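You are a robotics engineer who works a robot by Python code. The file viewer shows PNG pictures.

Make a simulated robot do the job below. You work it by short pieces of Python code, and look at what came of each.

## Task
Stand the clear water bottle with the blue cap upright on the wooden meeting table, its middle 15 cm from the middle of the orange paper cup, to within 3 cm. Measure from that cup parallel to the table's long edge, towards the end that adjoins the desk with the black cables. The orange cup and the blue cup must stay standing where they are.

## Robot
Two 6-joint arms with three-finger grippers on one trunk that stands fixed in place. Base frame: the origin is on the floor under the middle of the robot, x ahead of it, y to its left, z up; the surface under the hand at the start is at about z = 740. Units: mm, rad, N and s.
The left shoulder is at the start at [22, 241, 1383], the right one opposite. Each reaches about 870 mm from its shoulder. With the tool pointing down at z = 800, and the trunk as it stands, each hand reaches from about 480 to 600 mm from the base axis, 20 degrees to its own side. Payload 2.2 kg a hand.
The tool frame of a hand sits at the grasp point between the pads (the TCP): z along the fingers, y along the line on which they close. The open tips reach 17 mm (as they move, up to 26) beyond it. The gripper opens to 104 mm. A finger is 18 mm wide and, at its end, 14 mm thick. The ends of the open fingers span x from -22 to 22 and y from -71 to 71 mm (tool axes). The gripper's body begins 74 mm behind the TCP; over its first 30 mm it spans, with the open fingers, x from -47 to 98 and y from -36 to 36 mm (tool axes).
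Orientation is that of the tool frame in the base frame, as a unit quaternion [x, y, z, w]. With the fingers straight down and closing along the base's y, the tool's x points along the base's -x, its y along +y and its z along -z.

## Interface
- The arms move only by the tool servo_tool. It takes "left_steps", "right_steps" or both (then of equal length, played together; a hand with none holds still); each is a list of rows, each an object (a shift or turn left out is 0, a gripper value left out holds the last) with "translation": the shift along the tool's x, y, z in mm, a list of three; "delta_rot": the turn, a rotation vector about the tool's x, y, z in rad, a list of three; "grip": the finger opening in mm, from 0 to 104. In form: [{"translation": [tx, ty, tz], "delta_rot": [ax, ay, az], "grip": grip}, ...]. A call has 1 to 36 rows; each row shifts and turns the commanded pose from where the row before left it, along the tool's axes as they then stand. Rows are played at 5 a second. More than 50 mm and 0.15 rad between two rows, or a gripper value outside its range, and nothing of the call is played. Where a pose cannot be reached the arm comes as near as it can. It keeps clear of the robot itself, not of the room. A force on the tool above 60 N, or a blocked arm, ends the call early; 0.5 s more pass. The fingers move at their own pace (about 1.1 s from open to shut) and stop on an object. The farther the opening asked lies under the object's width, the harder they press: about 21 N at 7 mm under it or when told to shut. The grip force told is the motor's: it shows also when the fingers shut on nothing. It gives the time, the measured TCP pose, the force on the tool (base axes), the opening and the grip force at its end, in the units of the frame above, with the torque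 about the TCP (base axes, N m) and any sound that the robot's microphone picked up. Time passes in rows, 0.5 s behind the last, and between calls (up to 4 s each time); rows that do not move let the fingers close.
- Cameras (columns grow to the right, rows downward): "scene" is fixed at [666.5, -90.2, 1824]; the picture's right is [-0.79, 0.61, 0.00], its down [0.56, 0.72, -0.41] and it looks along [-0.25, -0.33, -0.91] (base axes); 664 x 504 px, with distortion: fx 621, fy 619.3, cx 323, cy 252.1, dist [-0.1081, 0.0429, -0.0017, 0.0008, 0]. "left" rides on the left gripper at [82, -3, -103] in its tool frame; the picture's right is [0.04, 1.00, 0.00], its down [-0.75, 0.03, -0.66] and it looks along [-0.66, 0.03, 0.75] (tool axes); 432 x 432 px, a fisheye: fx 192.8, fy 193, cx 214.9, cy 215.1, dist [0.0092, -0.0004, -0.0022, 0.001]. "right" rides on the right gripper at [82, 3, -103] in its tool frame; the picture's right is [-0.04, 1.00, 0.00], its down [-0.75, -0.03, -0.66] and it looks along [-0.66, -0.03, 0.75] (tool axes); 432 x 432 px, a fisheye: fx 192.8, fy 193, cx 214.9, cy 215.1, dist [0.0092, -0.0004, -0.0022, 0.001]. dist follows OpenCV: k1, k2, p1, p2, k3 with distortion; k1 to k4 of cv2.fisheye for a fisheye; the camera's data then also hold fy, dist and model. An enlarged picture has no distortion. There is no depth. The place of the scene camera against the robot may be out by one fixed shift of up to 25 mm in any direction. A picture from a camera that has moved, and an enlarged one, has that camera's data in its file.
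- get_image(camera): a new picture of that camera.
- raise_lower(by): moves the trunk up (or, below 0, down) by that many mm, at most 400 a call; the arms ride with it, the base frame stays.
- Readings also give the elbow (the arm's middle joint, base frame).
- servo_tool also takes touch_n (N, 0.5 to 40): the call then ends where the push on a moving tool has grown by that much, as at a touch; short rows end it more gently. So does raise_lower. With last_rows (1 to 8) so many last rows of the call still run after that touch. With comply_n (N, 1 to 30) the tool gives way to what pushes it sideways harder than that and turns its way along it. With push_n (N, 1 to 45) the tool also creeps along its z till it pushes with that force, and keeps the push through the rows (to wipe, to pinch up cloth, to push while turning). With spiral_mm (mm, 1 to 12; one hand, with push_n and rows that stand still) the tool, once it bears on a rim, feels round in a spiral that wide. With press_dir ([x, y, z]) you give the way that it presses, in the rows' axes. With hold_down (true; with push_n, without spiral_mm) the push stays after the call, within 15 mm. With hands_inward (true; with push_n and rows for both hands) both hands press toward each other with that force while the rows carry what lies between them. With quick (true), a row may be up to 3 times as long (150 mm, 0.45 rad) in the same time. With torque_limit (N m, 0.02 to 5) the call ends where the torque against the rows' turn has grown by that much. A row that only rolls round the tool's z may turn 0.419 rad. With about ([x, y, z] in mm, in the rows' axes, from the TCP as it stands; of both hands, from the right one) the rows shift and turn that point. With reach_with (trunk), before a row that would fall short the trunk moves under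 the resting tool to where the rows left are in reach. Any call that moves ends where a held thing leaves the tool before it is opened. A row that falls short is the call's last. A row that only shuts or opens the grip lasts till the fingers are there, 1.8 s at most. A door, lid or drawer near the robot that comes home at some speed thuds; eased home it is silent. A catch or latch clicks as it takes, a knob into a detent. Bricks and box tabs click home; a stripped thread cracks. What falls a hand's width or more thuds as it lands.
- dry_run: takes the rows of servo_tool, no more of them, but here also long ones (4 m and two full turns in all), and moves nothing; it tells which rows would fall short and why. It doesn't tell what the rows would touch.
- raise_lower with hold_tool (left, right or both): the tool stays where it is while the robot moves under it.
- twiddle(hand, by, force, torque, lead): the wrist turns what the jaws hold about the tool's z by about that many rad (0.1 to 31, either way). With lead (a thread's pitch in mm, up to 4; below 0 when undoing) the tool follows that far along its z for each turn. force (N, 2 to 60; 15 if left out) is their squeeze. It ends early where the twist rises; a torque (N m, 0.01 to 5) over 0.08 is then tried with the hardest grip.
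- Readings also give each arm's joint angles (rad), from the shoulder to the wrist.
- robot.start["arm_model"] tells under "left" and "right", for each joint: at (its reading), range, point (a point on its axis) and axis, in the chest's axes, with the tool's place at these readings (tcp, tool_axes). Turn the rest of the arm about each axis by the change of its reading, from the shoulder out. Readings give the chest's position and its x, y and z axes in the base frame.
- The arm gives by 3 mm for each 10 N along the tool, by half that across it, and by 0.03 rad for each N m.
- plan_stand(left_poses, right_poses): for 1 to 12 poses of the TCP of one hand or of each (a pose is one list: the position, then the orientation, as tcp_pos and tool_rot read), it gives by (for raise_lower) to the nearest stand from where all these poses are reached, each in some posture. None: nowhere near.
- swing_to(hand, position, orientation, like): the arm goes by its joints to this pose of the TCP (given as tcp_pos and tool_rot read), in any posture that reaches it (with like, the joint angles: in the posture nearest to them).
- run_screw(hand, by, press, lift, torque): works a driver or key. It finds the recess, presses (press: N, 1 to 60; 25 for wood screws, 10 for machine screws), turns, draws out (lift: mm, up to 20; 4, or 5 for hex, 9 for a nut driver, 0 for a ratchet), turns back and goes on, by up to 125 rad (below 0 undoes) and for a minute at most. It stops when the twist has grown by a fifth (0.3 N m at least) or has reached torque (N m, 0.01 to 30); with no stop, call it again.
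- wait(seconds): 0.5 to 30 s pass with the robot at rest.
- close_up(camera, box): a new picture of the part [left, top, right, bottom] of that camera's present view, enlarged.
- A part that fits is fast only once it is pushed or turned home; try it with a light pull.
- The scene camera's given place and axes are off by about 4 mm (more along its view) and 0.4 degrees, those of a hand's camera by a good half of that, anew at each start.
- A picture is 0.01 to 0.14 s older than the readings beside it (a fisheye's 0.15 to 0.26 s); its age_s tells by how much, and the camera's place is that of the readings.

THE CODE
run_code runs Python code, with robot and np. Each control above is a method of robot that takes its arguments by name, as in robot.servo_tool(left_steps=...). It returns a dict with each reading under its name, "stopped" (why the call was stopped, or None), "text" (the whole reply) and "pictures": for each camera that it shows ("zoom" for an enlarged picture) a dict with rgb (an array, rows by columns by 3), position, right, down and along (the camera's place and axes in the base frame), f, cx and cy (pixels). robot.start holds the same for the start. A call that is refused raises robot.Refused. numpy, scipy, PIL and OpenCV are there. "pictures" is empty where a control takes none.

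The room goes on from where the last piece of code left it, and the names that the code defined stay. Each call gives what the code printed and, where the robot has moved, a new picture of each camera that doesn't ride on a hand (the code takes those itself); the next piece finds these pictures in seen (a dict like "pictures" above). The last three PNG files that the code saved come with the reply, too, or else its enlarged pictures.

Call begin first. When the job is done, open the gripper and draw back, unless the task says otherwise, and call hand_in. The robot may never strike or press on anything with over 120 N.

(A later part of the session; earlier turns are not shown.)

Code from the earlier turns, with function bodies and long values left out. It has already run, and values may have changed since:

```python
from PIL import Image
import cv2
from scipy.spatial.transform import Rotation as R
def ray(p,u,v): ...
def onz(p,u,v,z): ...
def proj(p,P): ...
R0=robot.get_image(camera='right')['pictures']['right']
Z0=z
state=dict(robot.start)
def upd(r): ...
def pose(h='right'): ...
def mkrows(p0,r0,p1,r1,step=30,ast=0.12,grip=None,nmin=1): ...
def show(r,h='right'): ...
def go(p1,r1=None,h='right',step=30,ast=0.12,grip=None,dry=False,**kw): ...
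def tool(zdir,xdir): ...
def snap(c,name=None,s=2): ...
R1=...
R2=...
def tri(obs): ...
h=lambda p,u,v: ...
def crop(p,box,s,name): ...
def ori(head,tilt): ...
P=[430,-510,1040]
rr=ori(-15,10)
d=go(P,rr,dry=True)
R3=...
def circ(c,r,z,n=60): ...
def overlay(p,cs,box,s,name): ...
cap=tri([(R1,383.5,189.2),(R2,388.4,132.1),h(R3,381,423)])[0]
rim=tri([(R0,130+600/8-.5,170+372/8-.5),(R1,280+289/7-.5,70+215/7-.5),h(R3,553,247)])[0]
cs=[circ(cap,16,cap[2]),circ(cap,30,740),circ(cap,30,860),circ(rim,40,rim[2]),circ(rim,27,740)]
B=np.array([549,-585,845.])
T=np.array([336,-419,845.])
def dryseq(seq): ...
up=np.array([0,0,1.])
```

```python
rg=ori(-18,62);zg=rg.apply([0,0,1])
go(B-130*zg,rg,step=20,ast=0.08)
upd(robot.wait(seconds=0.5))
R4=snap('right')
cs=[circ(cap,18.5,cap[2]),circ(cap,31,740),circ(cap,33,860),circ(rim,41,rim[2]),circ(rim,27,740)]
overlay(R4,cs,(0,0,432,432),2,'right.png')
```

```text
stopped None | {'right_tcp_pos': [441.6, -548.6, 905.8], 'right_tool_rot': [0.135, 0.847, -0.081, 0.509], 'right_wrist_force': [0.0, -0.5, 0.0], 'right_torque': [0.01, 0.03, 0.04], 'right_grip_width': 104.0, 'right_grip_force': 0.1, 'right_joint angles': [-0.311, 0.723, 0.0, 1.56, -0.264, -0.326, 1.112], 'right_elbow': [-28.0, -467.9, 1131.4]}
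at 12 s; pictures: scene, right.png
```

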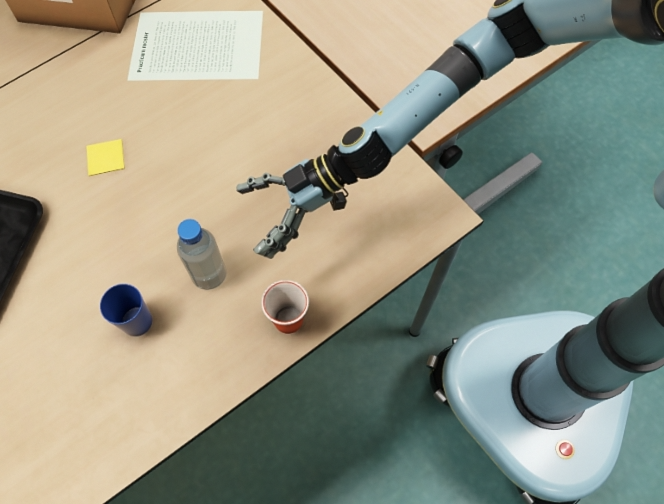

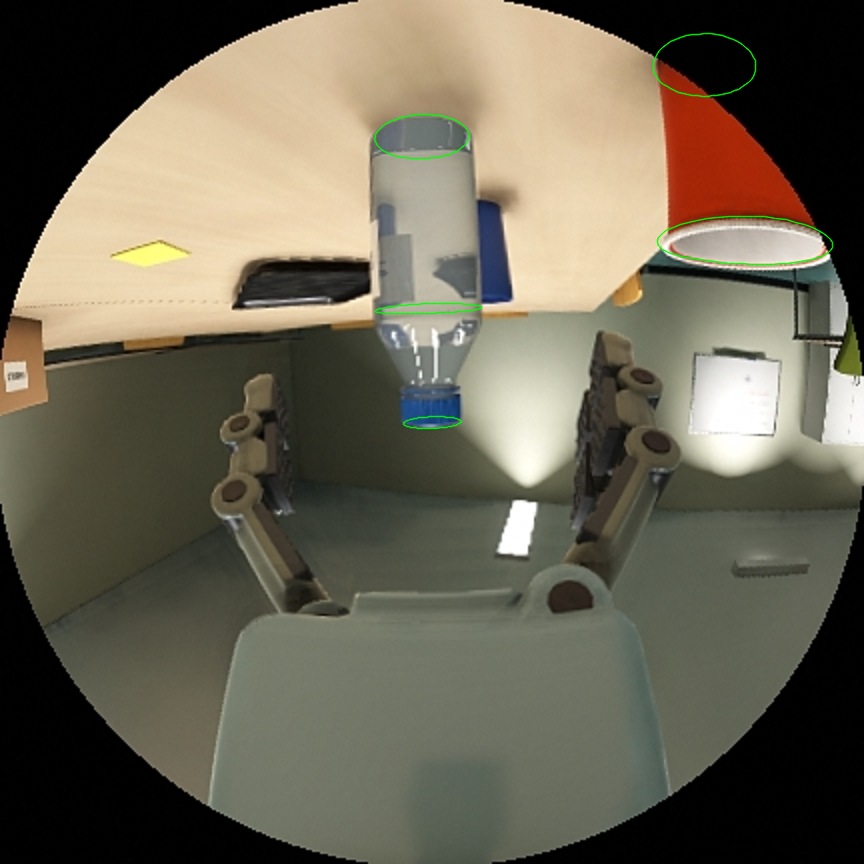

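```python
from scipy.optimize import least_squares
AM=robot.start['arm_model']['right']
def fk(q):
    p=np.array(AM['tcp'],float);Rm=np.array(AM['tool_axes']).T
    for i in reversed(range(7)):
        ax=np.array(AM['axis'][i],float)
        if not ax.any():continue
        Ri=R.from_rotvec(ax/np.linalg.norm(ax)*(q[i]-AM['at'][i])).as_matrix();o=np.array(AM['point'][i])
        p=o+Ri@(p-o);Rm=Ri@Rm
    C=np.array(state['chest axes']).T
    return np.array(state['chest position'])+C@p,R.from_matrix(C@Rm)
def ik(P,rr,q0):
    idx=[0,1,3,4,5,6]
    def f(x):
        q=np.zeros(7);q[idx]=x;p,r=fk(q);return np.r_[p-P,300*(r.inv()*rr).as_rotvec()]
    s=least_squares(f,np.array(q0)[idx]);q=np.zeros(7);q[idx]=s.x;return q,np.linalg.norm(s.fun)
print(fk(state['right_joint angles'])[0],state['right_tcp_pos'],state['chest position'])
def path(seq):
    p,r=pose();q=np.array(state['right_joint angles'])
    for P,rr in seq:
        P=np.array(P,float);rv=(r.inv()*rr).as_rotvec();mx=0;mn=9
        for t in np.linspace(0,1,9)[1:]:
            q2,e=ik(p+(P-p)*t,r*R.from_rotvec(rv*t),q);mx=max(mx,np.abs(q2-q).max());q=q2;mn=min(mn,abs(q[5]))
        print(P.round(),q.round(2),'err',round(e,1),'maxstep',round(mx,2),'min|q6|',round(mn,2));p=P;r=rr
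B=np.array([549,-585.5,835.]);T=np.array([336,-419,835.])
for ht in [-18,-35]:
    rt=ori(ht,62);zt=rt.apply([0,0,1])
    path([(B,rg),(B+110*up,rg),([380,-540,945],rt),(T+110*up,rt),(T,rt),(T-110*zt,rt),(T-110*zt+100*up,rt)]);print()
```

```text
[ 441.65347083 -547.37402141  905.78309522] [441.8, -548.8, 905.3] [2.4, 0.8, 1382.4]
[ 549. -586.  835.] [ 0.26  0.5   0.    0.75  1.8  -0.09 -1.29] err 0.0 maxstep 0.9 min|q6| 0.08
[ 549. -586.  945.] [ 0.07  0.67  0.    1.29  0.33 -0.36  0.4 ] err 0.0 maxstep 0.71 min|q6| 0.09
[ 380. -540.  945.] [-0.63  0.97  0.    1.82 -0.57 -0.48  1.67] err 0.0 maxstep 0.17 min|q6| 0.36
[ 336. -419.  945.] [-0.68  0.61  0.    2.09 -0.59 -0.62  1.29] err 0.0 maxstep 0.06 min|q6| 0.51
[ 336. -419.  835.] [-0.54  0.37  0.    1.69 -0.97 -0.33  1.48] err 0.0 maxstep 0.08 min|q6| 0.33
[ 244. -389.  887.] [-0.86  0.39  0.    2.   -1.13 -0.44  1.64] err 0.0 maxstep 0.04 min|q6| 0.35
[ 244. -389.  987.] [-1.04  0.69  0.    2.34 -0.88 -0.74  1.57] err 0.0 maxstep 0.05 min|q6| 0.46

[ 549. -586.  835.] [ 0.26  0.5   0.    0.75  1.8  -0.09 -1.29] err 0.0 maxstep 0.9 min|q6| 0.08
[ 549. -586.  945.] [ 0.07  0.67  0.    1.29  0.33 -0.36  0.4 ] err 0.0 maxstep 0.71 min|q6| 0.09
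[ 380. -540.  945.] [-0.49  0.77  0.    1.88 -0.46 -0.8   1.47] err 0.0 maxstep 0.24 min|q6| 0.4
[ 336. -419.  945.] [-0.57  0.35  0.    2.1  -0.68 -0.86  1.21] err 0.0 maxstep 0.07 min|q6| 0.82
[ 336. -419.  835.] [-0.47  0.22  0.    1.7  -1.01 -0.6   1.48] err 0.0 maxstep 0.06 min|q6| 0.6
[ 256. -363.  887.] [-0.74  0.07  0.    2.01 -1.11 -0.61  1.41] err 0.0 maxstep 0.04 min|q6| 0.61
[ 256. -363.  987.] [-0.83  0.11  0.    2.36 -0.84 -0.79  1.11] err 0.0 maxstep 0.05 min|q6| 0.63
at 12 s; pictures: none, as the robot has not moved
```

```python
save=dict(state)
for dz,hg,ht,tl in [(-150,-18,-25,60),(-200,-18,-25,60),(-150,-18,-25,55)]:
    state['chest position']=list(np.array(save['chest position'])+[0,0,dz])
    state['right_joint angles']=list(ik(*pose(),save['right_joint angles'])[0])
    rg_=ori(hg,tl);rt=ori(ht,tl);zt=rt.apply([0,0,1])
    print(dz,hg,ht,tl,np.round(state['right_joint angles'],2))
    path([(B-100*rg_.apply([0,0,1]),rg_),(B,rg_),(B+110*up,rg_),([380,-540,945],rt),(T+110*up,rt),(T,rt),(T-100*zt,rt),(T-100*zt+100*up,rt)]);print()
state.update(save)
```

```text
-150 -18 -25 60 [-0.75  1.57  0.    1.97 -0.36 -0.72  2.07]
[ 467. -559.  885.] [-1.05  1.98  0.    1.85 -0.46 -0.81  2.63] err 0.0 maxstep 0.15 min|q6| 0.73
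[ 549. -586.  835.] [-1.42  2.39  0.    1.42 -0.47 -0.77  3.17] err 0.0 maxstep 0.1 min|q6| 0.77
[ 549. -586.  945.] [-0.96  2.15  0.    1.66 -0.34 -0.59  2.7 ] err 0.0 maxstep 0.08 min|q6| 0.59
[ 380. -540.  945.] [-0.76  1.57  0.    2.18 -0.22 -1.09  2.  ] err 48.1 maxstep 0.28 min|q6| 0.62
[ 336. -419.  945.] [-0.88  1.57  0.    2.54 -0.3  -1.37  1.98] err 1.7 maxstep 0.05 min|q6| 1.13
[ 336. -419.  835.] [-0.67  0.64  0.    2.24 -0.47 -0.88  1.23] err 0.0 maxstep 0.31 min|q6| 0.88
[ 258. -382.  885.] [-0.96  0.68  0.    2.53 -0.66 -1.    1.37] err 0.0 maxstep 0.04 min|q6| 0.9
[ 258. -382.  985.] [-1.11  1.57  0.    2.81 -0.51 -1.68  1.97] err 9.8 maxstep 0.33 min|q6| 1.06

-200 -18 -25 60 [-0.63  1.57  0.    2.02 -0.18 -0.78  1.89]
[ 467. -559.  885.] [-0.61  1.57  0.    1.94 -0.12 -0.65  1.85] err 6.5 maxstep 0.02 min|q6| 0.65
[ 549. -586.  835.] [-1.22  2.28  0.    1.55 -0.45 -0.7   3.  ] err 0.0 maxstep 0.3 min|q6| 0.65
[ 549. -586.  945.] [-0.74  2.03  0.    1.73 -0.11 -0.5   2.33] err 0.0 maxstep 0.12 min|q6| 0.5
[ 380. -540.  945.] [-0.6   1.57  0.    2.26 -0.04 -1.2   1.83] err 71.1 maxstep 0.56 min|q6| 0.55
[ 336. -419.  945.] [-0.72  1.57  0.    2.64 -0.15 -1.49  1.88] err 19.8 maxstep 0.06 min|q6| 1.25
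[ 336. -419.  835.] [-0.71  0.86  0.    2.39 -0.4  -1.06  1.36] err 0.0 maxstep 0.28 min|q6| 1.06
[ 258. -382.  885.] [-1.04  1.06  0.    2.67 -0.61 -1.29  1.61] err 0.0 maxstep 0.04 min|q6| 1.09
[ 258. -382.  985.] [-0.92  1.57  0.    2.94 -0.34 -1.8   1.87] err 22.2 maxstep 0.33 min|q6| 1.41

-150 -18 -25 55 [-0.75  1.57  0.    1.97 -0.36 -0.72  2.07]
[ 471. -560.  892.] [-0.94  1.94  0.    1.85 -0.31 -0.66  2.44] err 0.0 maxstep 0.16 min|q6| 0.66
[ 549. -586.  835.] [-1.37  2.38  0.    1.42 -0.47 -0.65  3.16] err 0.0 maxstep 0.15 min|q6| 0.65
[ 549. -586.  945.] [-0.93  2.15  0.    1.65 -0.22 -0.47  2.59] err 0.0 maxstep 0.1 min|q6| 0.47
[ 380. -540.  945.] [-0.69  1.57  0.    2.18 -0.04 -1.05  1.87] err 52.9 maxstep 0.33 min|q6| 0.51
[ 336. -419.  945.] [-0.81  1.57  0.    2.55 -0.15 -1.35  1.92] err 7.4 maxstep 0.05 min|q6| 1.1
[ 336. -419.  835.] [-0.65  0.71  0.    2.27 -0.32 -0.96  1.19] err 0.0 maxstep 0.29 min|q6| 0.96
[ 262. -384.  892.] [-0.95  0.88  0.    2.58 -0.49 -1.15  1.43] err 0.0 maxstep 0.04 min|q6| 0.99
[ 262. -384.  992.] [-0.96  1.57  0.    2.84 -0.29 -1.67  1.92] err 18.7 maxstep 0.24 min|q6| 1.22
at 12 s; pictures: none, as the robot has not moved
```

```python
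for hg,ht,tl in [(0,-20,55),(-45,-35,55),(-40,-35,62),(-10,-25,50),(5,-20,60)]:
    rg_=ori(hg,tl);rt=ori(ht,tl);zt=rt.apply([0,0,1])
    print(hg,ht,tl)
    path([(B-120*rg_.apply([0,0,1]),rg_),(B,rg_),(B+110*up,rg_),([380,-540,945],rt),(T+110*up,rt),(T,rt),(T-100*zt,rt),(T-100*zt+100*up,rt)]);print()
```

```text
0 -20 55
[ 451. -586.  904.] [-0.23  0.87  0.    1.32  1.56 -0.29 -0.72] err 0.0 maxstep 0.33 min|q6| 0.19
[ 549. -586.  835.] [ 0.39  0.58  0.    0.54  1.79 -0.49 -1.48] err 0.0 maxstep 0.17 min|q6| 0.33
[ 549. -586.  945.] [ 0.14  0.76  0.    1.16  1.26 -0.52 -0.6 ] err 0.0 maxstep 0.17 min|q6| 0.47
[ 380. -540.  945.] [-0.62  1.03  0.    1.87 -0.24 -0.56  1.46] err 0.0 maxstep 0.32 min|q6| 0.37
[ 336. -419.  945.] [-0.66  0.65  0.    2.14 -0.35 -0.76  1.14] err 0.0 maxstep 0.07 min|q6| 0.6
[ 336. -419.  835.] [-0.53  0.39  0.    1.76 -0.53 -0.45  1.09] err 0.0 maxstep 0.05 min|q6| 0.45
[ 259. -391.  892.] [-0.82  0.44  0.    2.08 -0.66 -0.57  1.25] err 0.0 maxstep 0.04 min|q6| 0.47
[ 259. -391.  992.] [-0.97  0.8   0.    2.41 -0.57 -0.9   1.43] err 0.0 maxstep 0.07 min|q6| 0.6

-45 -35 55
[ 479. -516.  904.] [-0.03  0.42  0.    1.56 -0.4  -0.92  1.09] err 0.0 maxstep 0.08 min|q6| 0.41
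[ 549. -586.  835.] [ 0.33  0.4   0.    0.84 -0.54 -0.52  1.18] err 0.0 maxstep 0.13 min|q6| 0.52
[ 549. -586.  945.] [ 0.22  0.52  0.    1.32 -0.22 -0.86  0.95] err 0.0 maxstep 0.08 min|q6| 0.57
[ 380. -540.  945.] [-0.49  0.85  0.    1.91 -0.23 -0.86  1.37] err 0.0 maxstep 0.1 min|q6| 0.86
[ 336. -419.  945.] [-0.55  0.42  0.    2.15 -0.47 -0.98  1.1 ] err 0.0 maxstep 0.07 min|q6| 0.89
[ 336. -419.  835.] [-0.47  0.26  0.    1.77 -0.7  -0.68  1.24] err 0.0 maxstep 0.05 min|q6| 0.68
[ 269. -372.  892.] [-0.71  0.15  0.    2.09 -0.76 -0.75  1.16] err 0.0 maxstep 0.04 min|q6| 0.69
[ 269. -372.  992.] [-0.76  0.26  0.    2.42 -0.58 -1.01  1.01] err 0.0 maxstep 0.04 min|q6| 0.78

-40 -35 62
[ 468. -517.  891.] [-0.11  0.42  0.    1.53 -0.58 -0.72  1.22] err 0.0 maxstep 0.06 min|q6| 0.38
[ 549. -586.  835.] [ 0.3   0.39  0.    0.81 -0.87 -0.37  1.46] err 0.0 maxstep 0.13 min|q6| 0.37
[ 549. -586.  945.] [ 0.15  0.52  0.    1.32 -0.34 -0.69  1.02] err 0.0 maxstep 0.13 min|q6| 0.41
[ 380. -540.  945.] [-0.49  0.77  0.    1.88 -0.46 -0.8   1.47] err 0.0 maxstep 0.09 min|q6| 0.71
[ 336. -419.  945.] [-0.57  0.35  0.    2.1  -0.68 -0.86  1.21] err 0.0 maxstep 0.07 min|q6| 0.82
[ 336. -419.  835.] [-0.47  0.22  0.    1.7  -1.01 -0.6   1.48] err 0.0 maxstep 0.06 min|q6| 0.6
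[ 264. -368.  882.] [-0.72  0.09  0.    1.99 -1.09 -0.62  1.42] err 0.0 maxstep 0.04 min|q6| 0.61
[ 264. -368.  982.] [-0.8   0.14  0.    2.34 -0.82 -0.81  1.12] err 0.0 maxstep 0.05 min|q6| 0.64

-10 -25 50
[ 458. -570.  912.] [-0.22  0.85  0.    1.48  0.67 -0.43  0.25] err 0.0 maxstep 0.13 min|q6| 0.32
[ 549. -586.  835.] [ 0.31  0.56  0.    0.76  1.14 -0.38 -0.69] err 0.0 maxstep 0.17 min|q6| 0.38
[ 549. -586.  945.] [ 0.15  0.74  0.    1.25  0.79 -0.6  -0.07] err 0.0 maxstep 0.13 min|q6| 0.41
[ 380. -540.  945.] [-0.56  1.03  0.    1.9  -0.04 -0.7   1.33] err 0.0 maxstep 0.18 min|q6| 0.58
[ 336. -419.  945.] [-0.6   0.62  0.    2.17 -0.23 -0.92  1.06] err 0.0 maxstep 0.07 min|q6| 0.74
[ 336. -419.  835.] [-0.5   0.38  0.    1.81 -0.39 -0.61  0.99] err 0.0 maxstep 0.05 min|q6| 0.61
[ 267. -387.  899.] [-0.77  0.41  0.    2.15 -0.47 -0.74  1.08] err 0.0 maxstep 0.05 min|q6| 0.63
[ 267. -387.  999.] [-0.87  0.75  0.    2.47 -0.37 -1.07  1.27] err 0.0 maxstep 0.06 min|q6| 0.78

5 -20 60
[ 445. -595.  895.] [-0.19  0.85  0.    1.17  2.22 -0.37 -1.47] err 0.0 maxstep 0.72 min|q6| 0.1
[ 549. -586.  835.] [ 0.56  0.57  0.    0.18  2.12 -0.68 -1.98] err 3.1 maxstep 0.3 min|q6| 0.41
[ 549. -586.  945.] [ 1.24  0.69  0.   -0.7   2.   -0.85 -2.39] err 0.0 maxstep 0.26 min|q6| 0.77
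[ 380. -540.  945.] [ 1.38  0.76  0.   -1.48  2.68 -1.15 -3.02] err 0.0 maxstep 0.14 min|q6| 0.86
[ 336. -419.  945.] [ 1.28  0.46  0.   -1.74  2.99 -1.5  -3.07] err 0.0 maxstep 0.05 min|q6| 1.19
[ 336. -419.  835.] [ 0.98  0.31  0.   -1.35  3.14 -1.39 -2.95] err 0.0 maxstep 0.05 min|q6| 1.39
[ 255. -389.  885.] [ 0.96  0.3   0.   -1.64  3.14 -1.71 -2.94] err 0.0 maxstep 0.04 min|q6| 1.43
[ 255. -389.  985.] [ 1.19  0.48  0.   -1.99  2.96 -1.83 -3.08] err 0.0 maxstep 0.05 min|q6| 1.73
at 12 s; pictures: none, as the robot has not moved
```

```python
rg=ori(-35,53);zg=rg.apply([0,0,1]);hg=np.array([np.cos(np.radians(-35)),np.sin(np.radians(-35)),0])
B=np.array([549,-585.5,836.])+3*hg
path([(B-130*zg,rg),(B,rg),(B+110*up,rg),([380,-540,946],rg),(T+110*up,rg),(T,rg)])
go(B-130*zg,rg,step=15,ast=0.06)
go(B-70*zg,rg,step=12)
upd(robot.wait(seconds=0.5))
R5=snap('right');overlay(R5,cs,(0,0,432,432),2,'right.png')
```

```text
[ 466. -528.  914.] [-0.13  0.57  0.    1.64 -0.15 -0.82  0.96] err 0.0 maxstep 0.06 min|q6| 0.39
[ 551. -587.  836.] [ 0.3   0.45  0.    0.86 -0.2  -0.4   0.81] err 0.0 maxstep 0.13 min|q6| 0.4
[ 551. -587.  946.] [ 0.18  0.59  0.    1.33  0.02 -0.76  0.73] err 0.0 maxstep 0.08 min|q6| 0.46
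[ 380. -540.  946.] [-0.48  0.87  0.    1.92 -0.16 -0.87  1.35] err 0.0 maxstep 0.1 min|q6| 0.79
[ 336. -419.  945.] [-0.54  0.44  0.    2.16 -0.41 -1.01  1.08] err 0.0 maxstep 0.07 min|q6| 0.91
[ 336. -419.  835.] [-0.46  0.27  0.    1.78 -0.62 -0.7   1.18] err 0.0 maxstep 0.05 min|q6| 0.7
stopped None | {'right_tcp_pos': [464.9, -528.8, 916.3], 'right_tool_rot': [0.27, 0.853, -0.133, 0.427], 'right_wrist_force': [-0.1, 0.0, 0.3], 'right_torque': [0.03, 0.04, -0.01], 'right_grip_width': 104.0, 'right_grip_force': 0.1, 'right_joint angles': [-0.133, 0.574, 0.0, 1.644, -0.155, -0.82, 0.974], 'right_elbow': [10.8, -426.9, 1091.6]}
stopped None | {'right_tcp_pos': [507.0, -553.7, 877.0], 'right_tool_rot': [0.27, 0.852, -0.133, 0.428], 'right_wrist_force': [-0.6, -0.5, 0.3], 'right_torque': [0.0, 0.01, 0.0], 'right_grip_width': 104.0, 'right_grip_force': 0.1, 'right_joint angles': [0.042, 0.506, 0.0, 1.337, -0.166, -0.649, 0.887], 'right_elbow': [63.1, -409.7, 1080.5]}
at 16 s; pictures: scene, right.png
```

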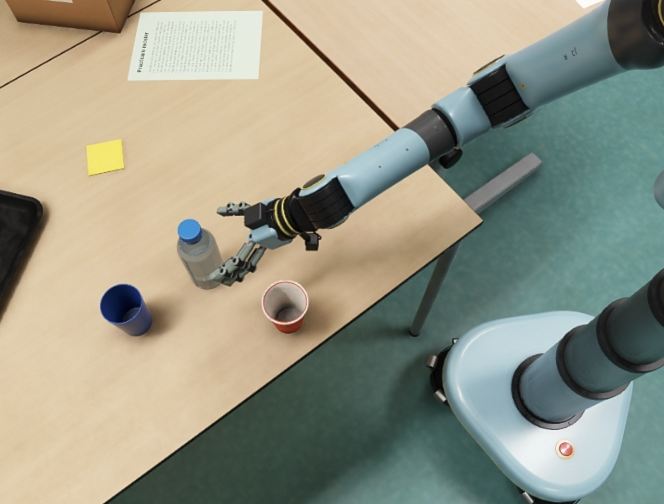

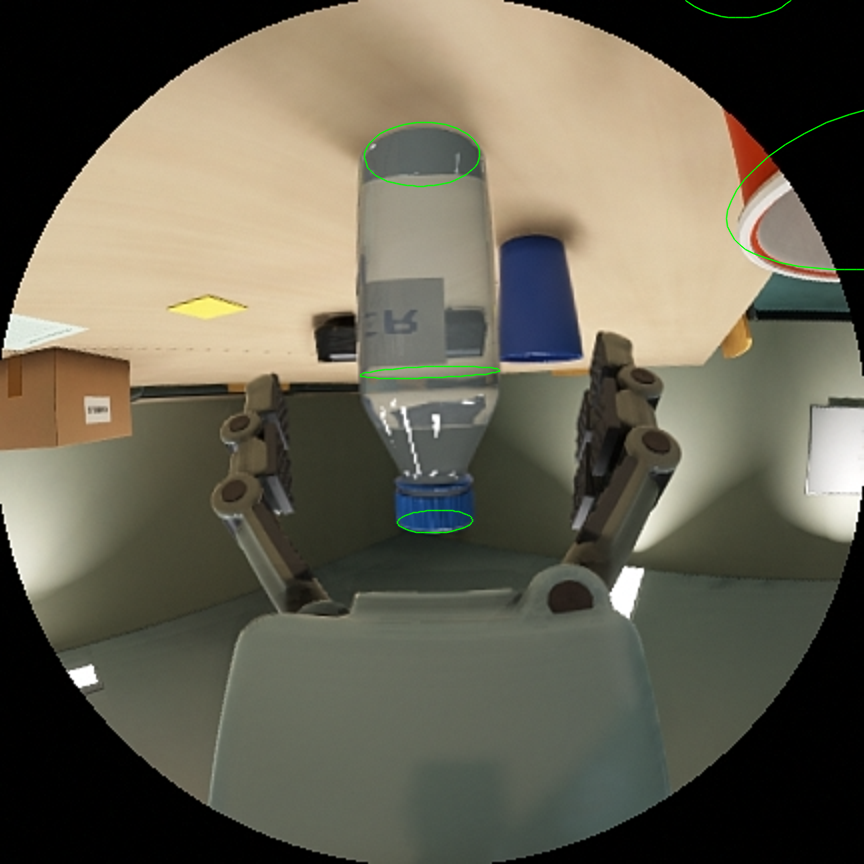

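```python
go(B,rg,step=8,touch_n=4)
show(upd(robot.wait(seconds=0.5)))
R6=snap('right');overlay(R6,cs[:3],(0,0,432,432),2,'right.png')
z=robot.close_up(camera='scene',box=[130,190,340,350])['pictures']['zoom'];Image.fromarray(z['rgb']).save('a.png')
```

```text
stopped None | {'right_tcp_pos': [550.5, -585.9, 835.5], 'right_tool_rot': [0.269, 0.855, -0.136, 0.423], 'right_wrist_force': [0.6, 0.5, 0.5], 'right_torque': [0.0, 0.0, 0.0], 'right_grip_width': 104.0, 'right_grip_force': 0.0, 'right_joint angles': [0.297, 0.452, 0.0, 0.878, -0.194, -0.417, 0.799], 'right_elbow': [140.8, -391.9, 1093.9]}
stopped None | {'right_tcp_pos': [550.5, -585.9, 835.5], 'right_tool_rot': [0.269, 0.854, -0.137, 0.423], 'right_wrist_force': [-0.1, 0.0, -0.9], 'right_mean force': [-0.08, 0.18, 0.33], 'right_torque': [-0.01, 0.0, -0.01], 'right_grip_width': 104.0, 'right_grip_force': 0.1, 'right_joint angles': [0.297, 0.452, 0.0, 0.88, -0.194, -0.417, 0.799], 'right_elbow': [140.8, -391.9, 1093.9]}
at 20 s; pictures: scene, right.png, a.png
```

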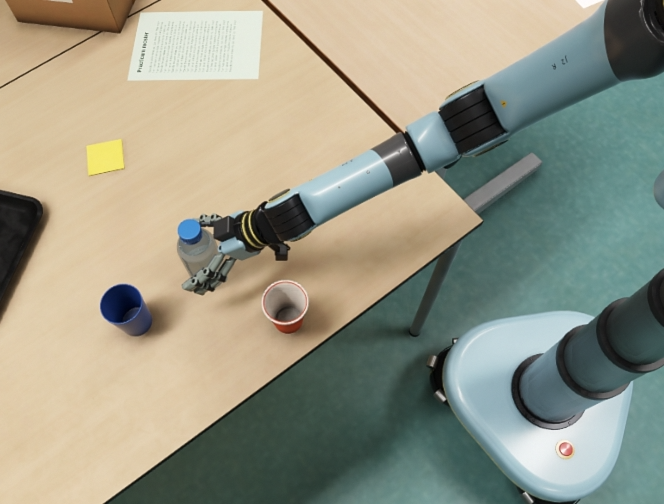

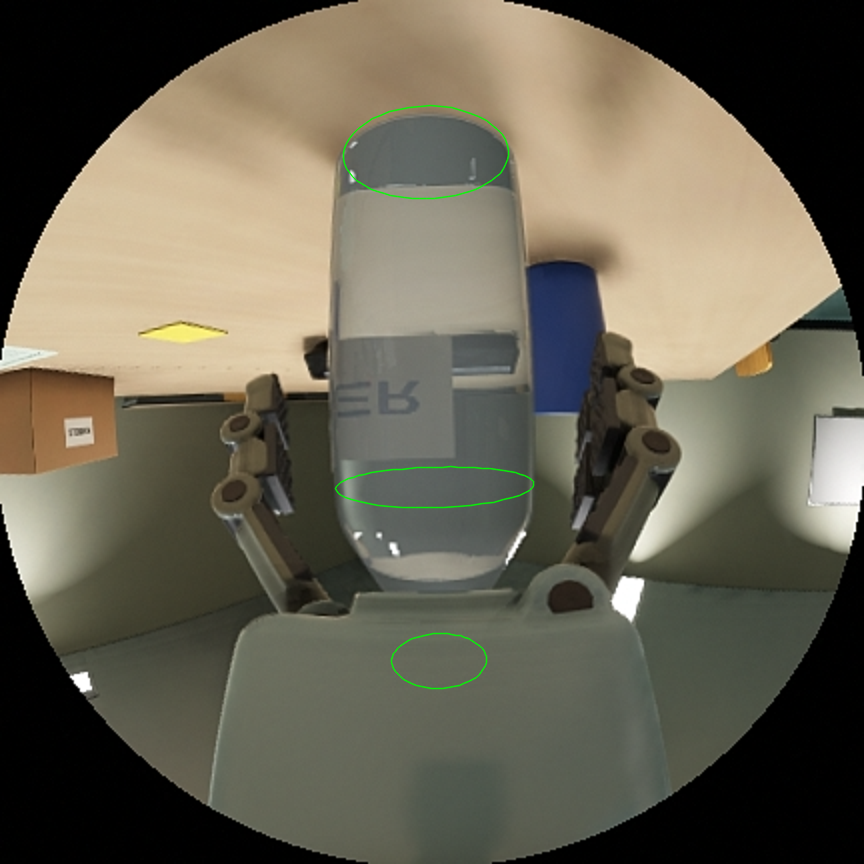

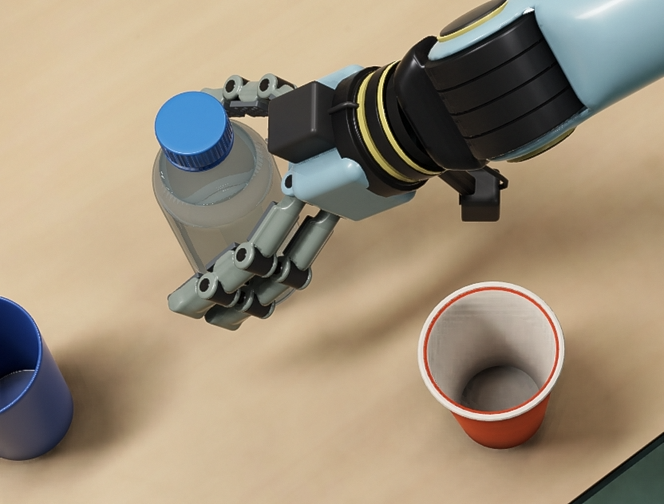

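```python
r=upd(robot.servo_tool(right_steps=[{'grip':g} for g in [90,80,74,70,66,62,56,54]]+[{},{},{}]));show(r)
R7=snap('right');overlay(R7,cs[:3],(0,0,432,432),2,'right.png')
z=robot.close_up(camera='scene',box=[130,190,340,350])['pictures']['zoom'];Image.fromarray(z['rgb']).save('a.png')
```

```text
stopped None | {'right_tcp_pos': [550.6, -586.9, 836.3], 'right_tool_rot': [0.269, 0.855, -0.136, 0.421], 'right_wrist_force': [0.5, -0.4, 0.1], 'right_mean force': [-0.37, -0.1, -0.11], 'right_torque': [0.03, -0.03, 0.04], 'right_grip_width': 69.9, 'right_grip_force': 18.1, 'right_joint angles': [0.3, 0.452, 0.0, 0.874, -0.19, -0.419, 0.794], 'right_elbow': [138.2, -393.0, 1095.7]}
at 24 s; pictures: scene, right.png, a.png
```

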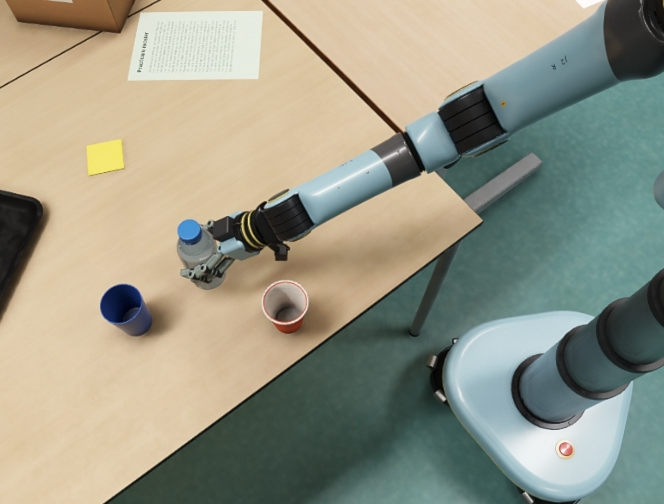

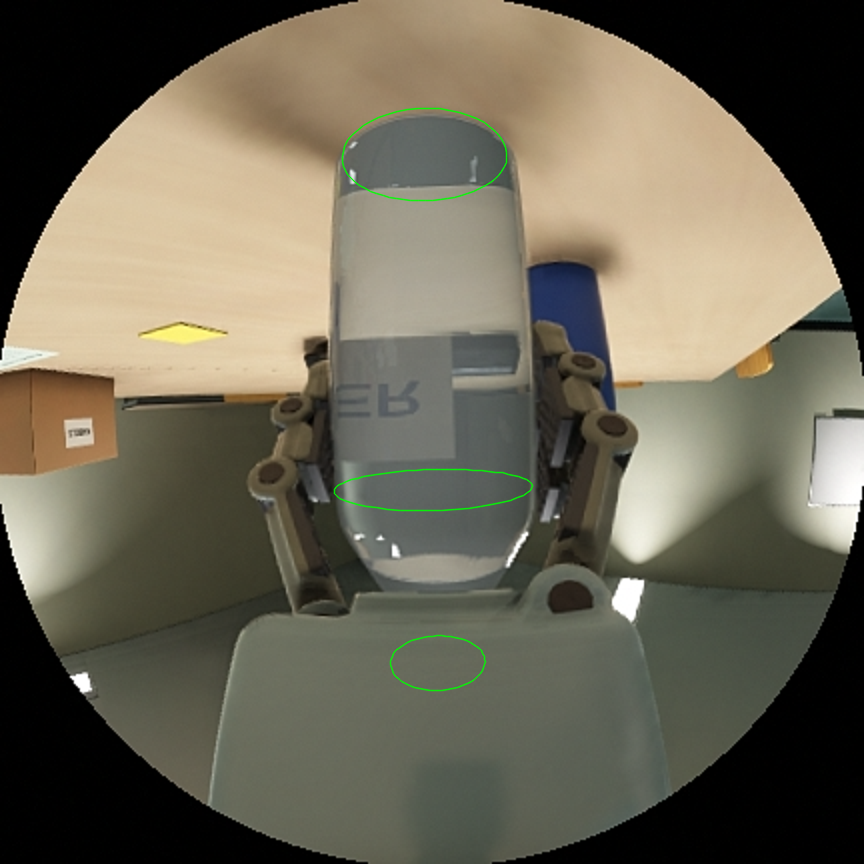

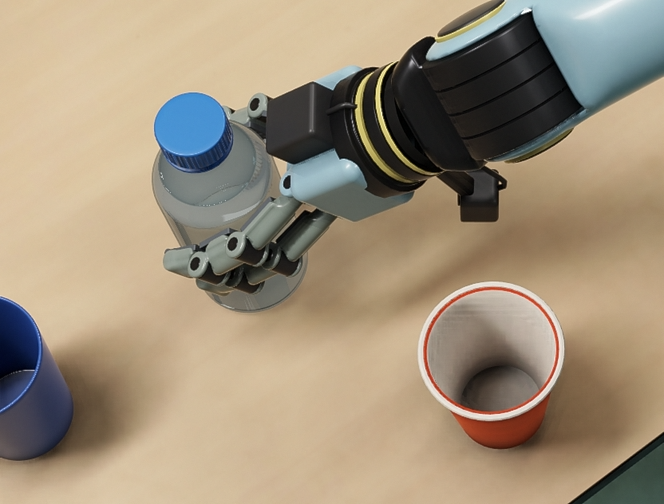

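```python
Pg,Rg=pose()
go(Pg+25*up,Rg,step=5)
show(upd(robot.wait(seconds=1)))
R8=snap('right')
```

```text
stopped None | {'right_tcp_pos': [551.1, -587.2, 861.2], 'right_tool_rot': [0.268, 0.856, -0.136, 0.421], 'right_wrist_force': [-0.2, 1.0, -4.7], 'right_torque': [0.04, -0.02, -0.04], 'right_grip_width': 69.9, 'right_grip_force': 18.5, 'right_joint angles': [0.257, 0.482, 0.0, 1.012, -0.124, -0.517, 0.757], 'right_elbow': [127.1, -398.5, 1093.3]}
stopped None | {'right_tcp_pos': [551.2, -587.0, 861.1], 'right_tool_rot': [0.268, 0.856, -0.136, 0.421], 'right_wrist_force': [0.4, 0.3, -5.4], 'right_mean force': [-0.09, 0.14, -5.16], 'right_torque': [0.01, -0.02, 0.0], 'right_grip_width': 69.9, 'right_grip_force': 18.2, 'right_joint angles': [0.257, 0.482, 0.0, 1.012, -0.124, -0.517, 0.757], 'right_elbow': [127.1, -398.5, 1093.3]}
at 26 s; pictures: scene, right.png
```

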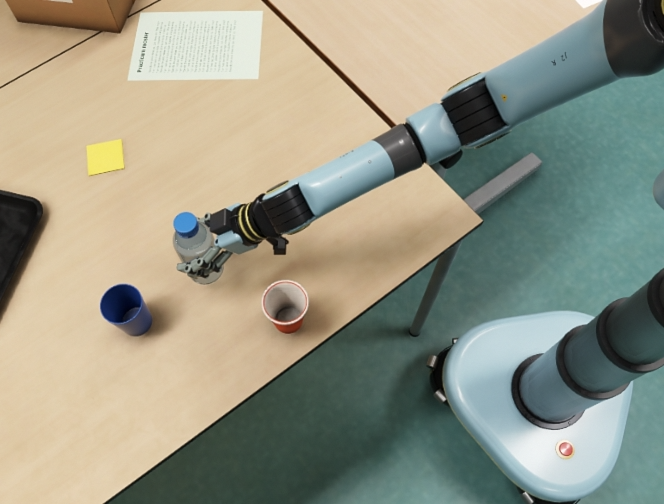

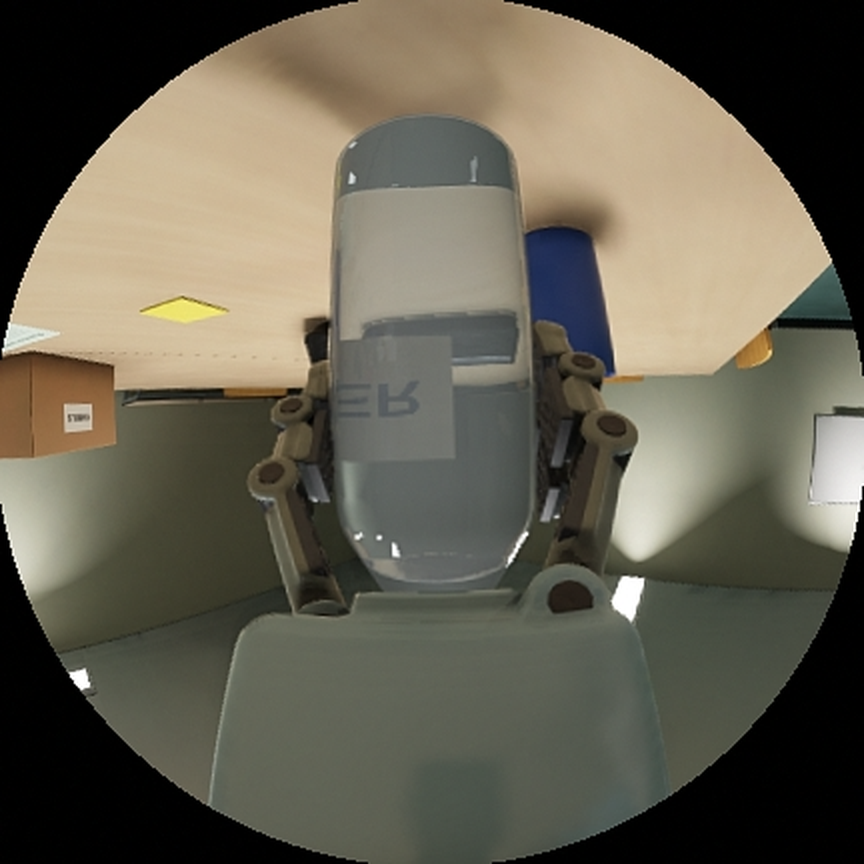

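```python
go(Pg+115*up,Rg,step=12)
go([375,-545,951],Rg,step=14)
go([337,-419,951],Rg,step=14)
show(upd(robot.wait(seconds=1)))
R9=snap('right')
```

```text
stopped None | {'right_tcp_pos': [548.9, -587.2, 951.2], 'right_tool_rot': [0.269, 0.856, -0.137, 0.42], 'right_wrist_force': [0.0, 0.0, -5.2], 'right_torque': [0.0, 0.01, -0.05], 'right_grip_width': 69.9, 'right_grip_force': 18.7, 'right_joint angles': [0.175, 0.6, 0.0, 1.36, 0.028, -0.794, 0.726], 'right_elbow': [98.1, -434.4, 1109.2]}
stopped None | {'right_tcp_pos': [376.4, -543.0, 950.9], 'right_tool_rot': [0.272, 0.853, -0.137, 0.424], 'right_wrist_force': [0.2, -0.3, -4.8], 'right_torque': [-0.01, -0.01, 0.03], 'right_grip_width': 69.9, 'right_grip_force': 18.6, 'right_joint angles': [-0.508, 0.915, 0.0, 1.936, -0.157, -0.887, 1.391], 'right_elbow': [-50.9, -511.5, 1185.9]}
stopped None | {'right_tcp_pos': [336.6, -419.9, 951.9], 'right_tool_rot': [0.269, 0.856, -0.135, 0.42], 'right_wrist_force': [-1.4, 0.8, -5.0], 'right_torque': [-0.02, -0.01, -0.05], 'right_grip_width': 69.9, 'right_grip_force': 18.5, 'right_joint angles': [-0.534, 0.457, 0.0, 2.183, -0.384, -1.051, 1.073], 'right_elbow': [-112.2, -393.5, 1101.8]}
stopped None | {'right_tcp_pos': [336.8, -420.9, 950.6], 'right_tool_rot': [0.269, 0.856, -0.135, 0.42], 'right_wrist_force': [-0.8, -0.1, -5.3], 'right_mean force': [-0.05, -0.01, -5.24], 'right_torque': [0.0, 0.01, 0.01], 'right_grip_width': 69.9, 'right_grip_force': 18.3, 'right_joint angles': [-0.534, 0.461, 0.0, 2.183, -0.382, -1.051, 1.077], 'right_elbow': [-112.2, -392.7, 1102.0]}
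at 35 s; pictures: scene, right.png
```

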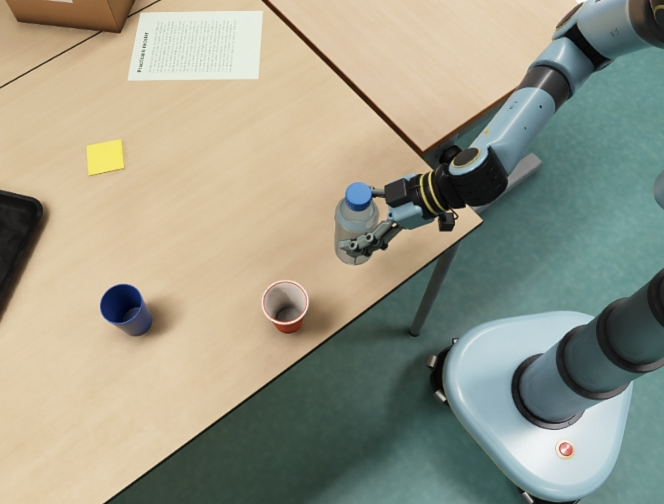

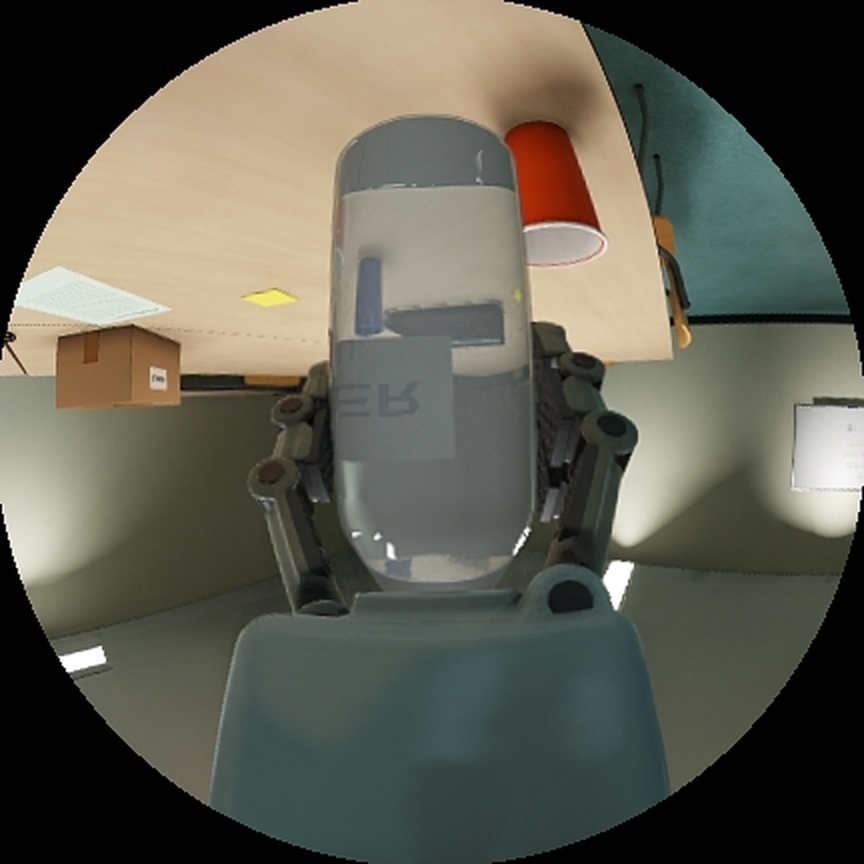

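```python
go([337,-419,848],Rg,step=10)
show(upd(robot.wait(seconds=1)))
Z1=robot.close_up(camera='scene',box=[250,190,420,345])['pictures']['zoom'];Image.fromarray(Z1['rgb']).save('a.png')
def capfit(p,zc):
    im=p['rgb'];hsv=cv2.cvtColor(im,cv2.COLOR_RGB2HSV)
    m=((hsv[...,0]>98)&(hsv[...,0]<112)&(hsv[...,1]>130)&(hsv[...,2]>150)).astype(np.uint8)
    m=cv2.morphologyEx(m,cv2.MORPH_OPEN,np.ones((5,5),np.uint8))
    c=max(cv2.findContours(m,cv2.RETR_EXTERNAL,cv2.CHAIN_APPROX_NONE)[0],key=cv2.contourArea)
    e=cv2.fitEllipse(c);return onz(p,*e[0],zc).round(1),np.round(e[0],1),np.round(e[1],1)
print(capfit(Z0,932),capfit(Z1,944),'rim',onz(Z0,527,306,838))
```

```text
stopped None | {'right_tcp_pos': [337.2, -419.3, 849.5], 'right_tool_rot': [0.268, 0.854, -0.136, 0.423], 'right_wrist_force': [-1.1, -0.1, -4.7], 'right_torque': [0.01, -0.01, -0.04], 'right_grip_width': 69.9, 'right_grip_force': 18.6, 'right_joint angles': [-0.473, 0.283, 0.0, 1.838, -0.585, -0.749, 1.141], 'right_elbow': [-101.8, -339.5, 1073.6]}
stopped None | {'right_tcp_pos': [336.8, -418.9, 849.1], 'right_tool_rot': [0.268, 0.855, -0.136, 0.423], 'right_wrist_force': [-1.3, 1.6, -3.9], 'right_mean force': [0.06, -0.23, -5.24], 'right_torque': [0.02, -0.04, 0.01], 'right_grip_width': 69.9, 'right_grip_force': 18.4, 'right_joint angles': [-0.473, 0.281, 0.0, 1.838, -0.585, -0.749, 1.141], 'right_elbow': [-103.5, -335.7, 1078.6]}
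(array([ 565.3, -575. ,  932. ]), array([283.3, 121.2]), array([47.5, 56.4])) (array([ 358.5, -406.5,  944. ]), array([395.1, 127. ]), array([41.5, 79.8])) rim [ 500.21081667 -408.53511437  838.        ]
at 38 s; pictures: scene, a.png
```

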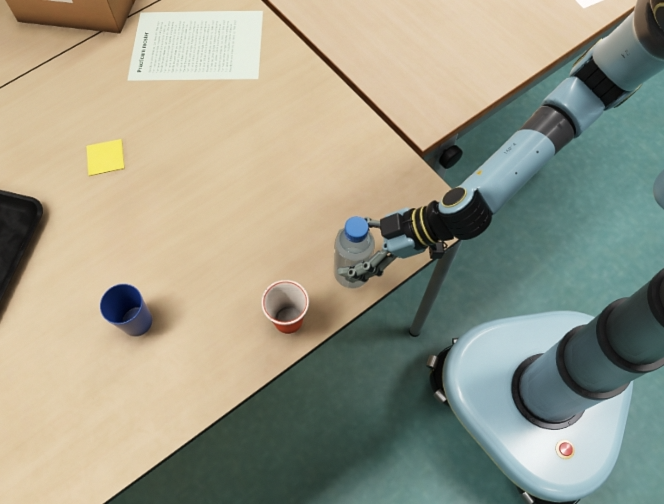

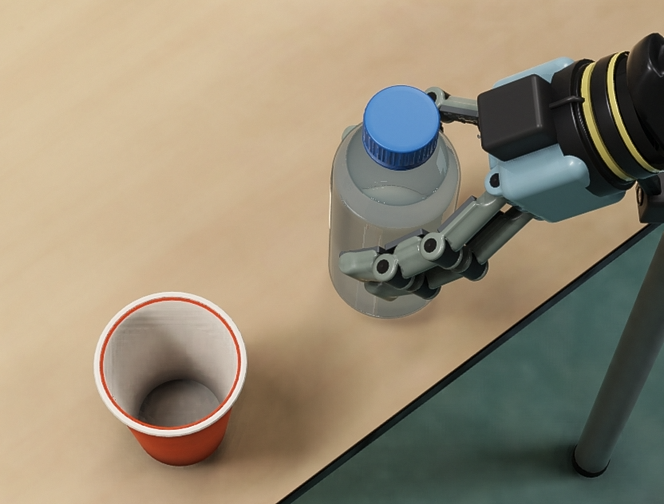

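```python
print(onz(Z1,402,119,944),onz(Z1,171,364,838))
go([335.5,-420,842],Rg,step=4)
r=go([335.5,-420,833],Rg,step=1,touch_n=4)
show(upd(robot.wait(seconds=1)))
R10=snap('right')
```

```text
[ 353.06365878 -407.83527005  944.        ] [ 500.23118165 -408.84735973  838.        ]
stopped None | {'right_tcp_pos': [335.9, -419.9, 841.7], 'right_tool_rot': [0.268, 0.855, -0.136, 0.423], 'right_wrist_force': [0.0, 0.9, -5.9], 'right_torque': [0.01, 0.03, 0.0], 'right_grip_width': 69.9, 'right_grip_force': 18.3, 'right_joint angles': [-0.471, 0.278, 0.0, 1.812, -0.602, -0.73, 1.161], 'right_elbow': [-104.5, -334.6, 1074.7]}
stopped stopped in row 9 (right hand): the force on the tool changed by as much as was asked; the commanded pose now lies on the row's line, as far along as the tool got | {'right_tcp_pos': [335.2, -421.1, 834.4], 'right_tool_rot': [0.269, 0.856, -0.135, 0.421], 'right_wrist_force': [-0.8, 0.1, -2.5], 'right_torque': [0.0, 0.02, 0.0], 'right_grip_width': 69.9, 'right_grip_force': 18.4, 'right_joint angles': [-0.463, 0.276, 0.0, 1.791, -0.6, -0.717, 1.164], 'right_elbow': [-99.6, -335.6, 1073.2]}
stopped None | {'right_tcp_pos': [335.3, -421.1, 834.5], 'right_tool_rot': [0.269, 0.856, -0.135, 0.421], 'right_wrist_force': [-0.2, 1.2, -2.8], 'right_mean force': [-0.73, 0.36, -2.41], 'right_torque': [0.04, 0.05, 0.0], 'right_grip_width': 69.9, 'right_grip_force': 18.2, 'right_joint angles': [-0.463, 0.276, 0.0, 1.791, -0.6, -0.717, 1.162], 'right_elbow': [-99.6, -335.6, 1073.2]}
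at 43 s; pictures: scene, right.png
```

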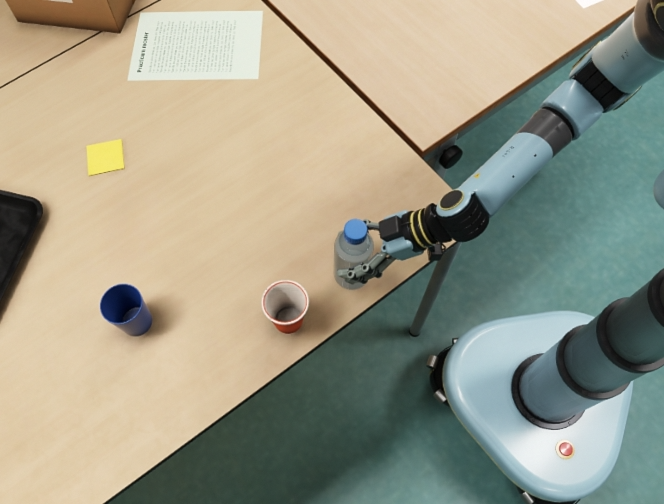

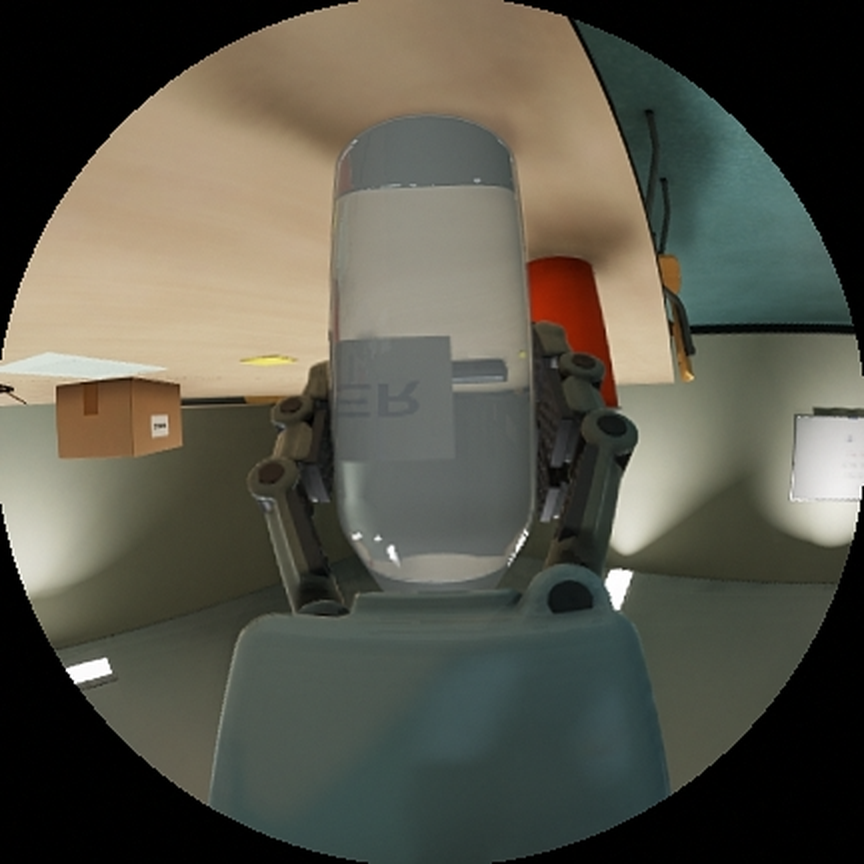

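```python
p,r_=pose()
go(p-0.7*up,r_,step=1)
r=upd(robot.wait(seconds=0.6));print(r['right_mean force'])
if abs(r['right_mean force'][2])<4:
    r=upd(robot.servo_tool(right_steps=[{'grip':g} for g in [64,68,72,76,82,90,98,104]]+[{},{},{}]));show(r)
R11=snap('right')
```

```text
stopped None | {'right_tcp_pos': [335.4, -421.1, 834.5], 'right_tool_rot': [0.269, 0.856, -0.135, 0.421], 'right_wrist_force': [-0.9, 0.8, -3.0], 'right_torque': [0.03, 0.03, 0.01], 'right_grip_width': 69.9, 'right_grip_force': 18.5, 'right_joint angles': [-0.463, 0.276, 0.0, 1.791, -0.6, -0.717, 1.162], 'right_elbow': [-99.6, -335.6, 1073.2]}
[-0.6, 0.3, -2.9]
stopped None | {'right_tcp_pos': [335.4, -421.2, 834.2], 'right_tool_rot': [0.268, 0.856, -0.136, 0.421], 'right_wrist_force': [0.1, 0.1, 0.0], 'right_mean force': [-0.06, -0.06, -0.43], 'right_torque': [0.02, -0.01, -0.02], 'right_grip_width': 103.6, 'right_grip_force': 0.0, 'right_joint angles': [-0.461, 0.276, 0.0, 1.787, -0.604, -0.716, 1.164], 'right_elbow': [-99.8, -334.1, 1075.8]}
at 47 s; pictures: scene, right.png
```

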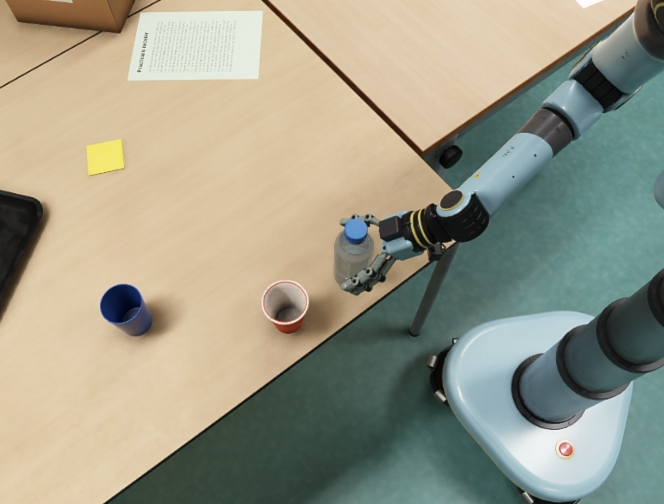

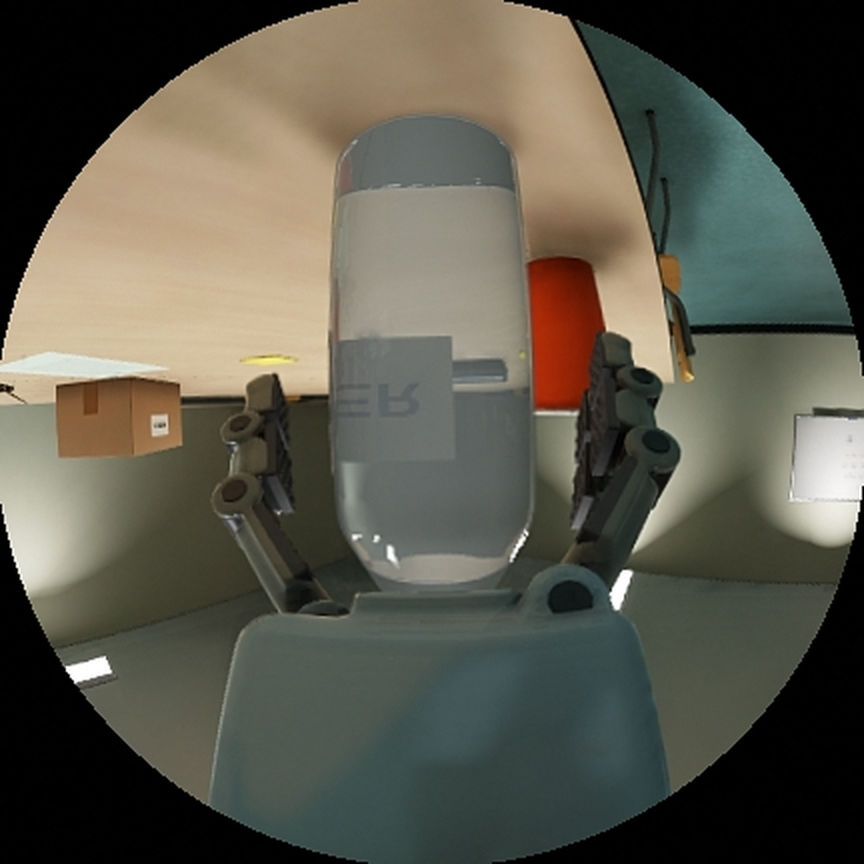

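```python
p,r_=pose();zz=r_.apply([0,0,1])
P1=p-110*zz;P2=np.array([250,-430,1020.]);rf=ori(-25,25)
dryseq([(P1,r_),(P1+60*up,r_),(P2,rf)])
go(P1,r_,step=10,touch_n=5)
R12=snap('right')
```

```text
[2, 3, 5] right hand would fall short: row 5 (row 5: joint 3 at its end (1 is at the shoulder); short by 30.0 mm and 0.175 rad; the last pose is in reach with the trunk moved by 100.0 mm; with reach_with the robot looks for a place from which the rows are in reach)
stopped None | {'right_tcp_pos': [264.6, -371.7, 900.4], 'right_tool_rot': [0.269, 0.855, -0.136, 0.421], 'right_wrist_force': [-1.0, -0.1, 0.3], 'right_torque': [0.02, 0.0, 0.02], 'right_grip_width': 103.6, 'right_grip_force': 0.1, 'right_joint angles': [-0.719, 0.168, 0.0, 2.143, -0.668, -0.806, 1.086], 'right_elbow': [-181.6, -298.0, 1109.8]}
at 52 s; pictures: scene, right.png
```

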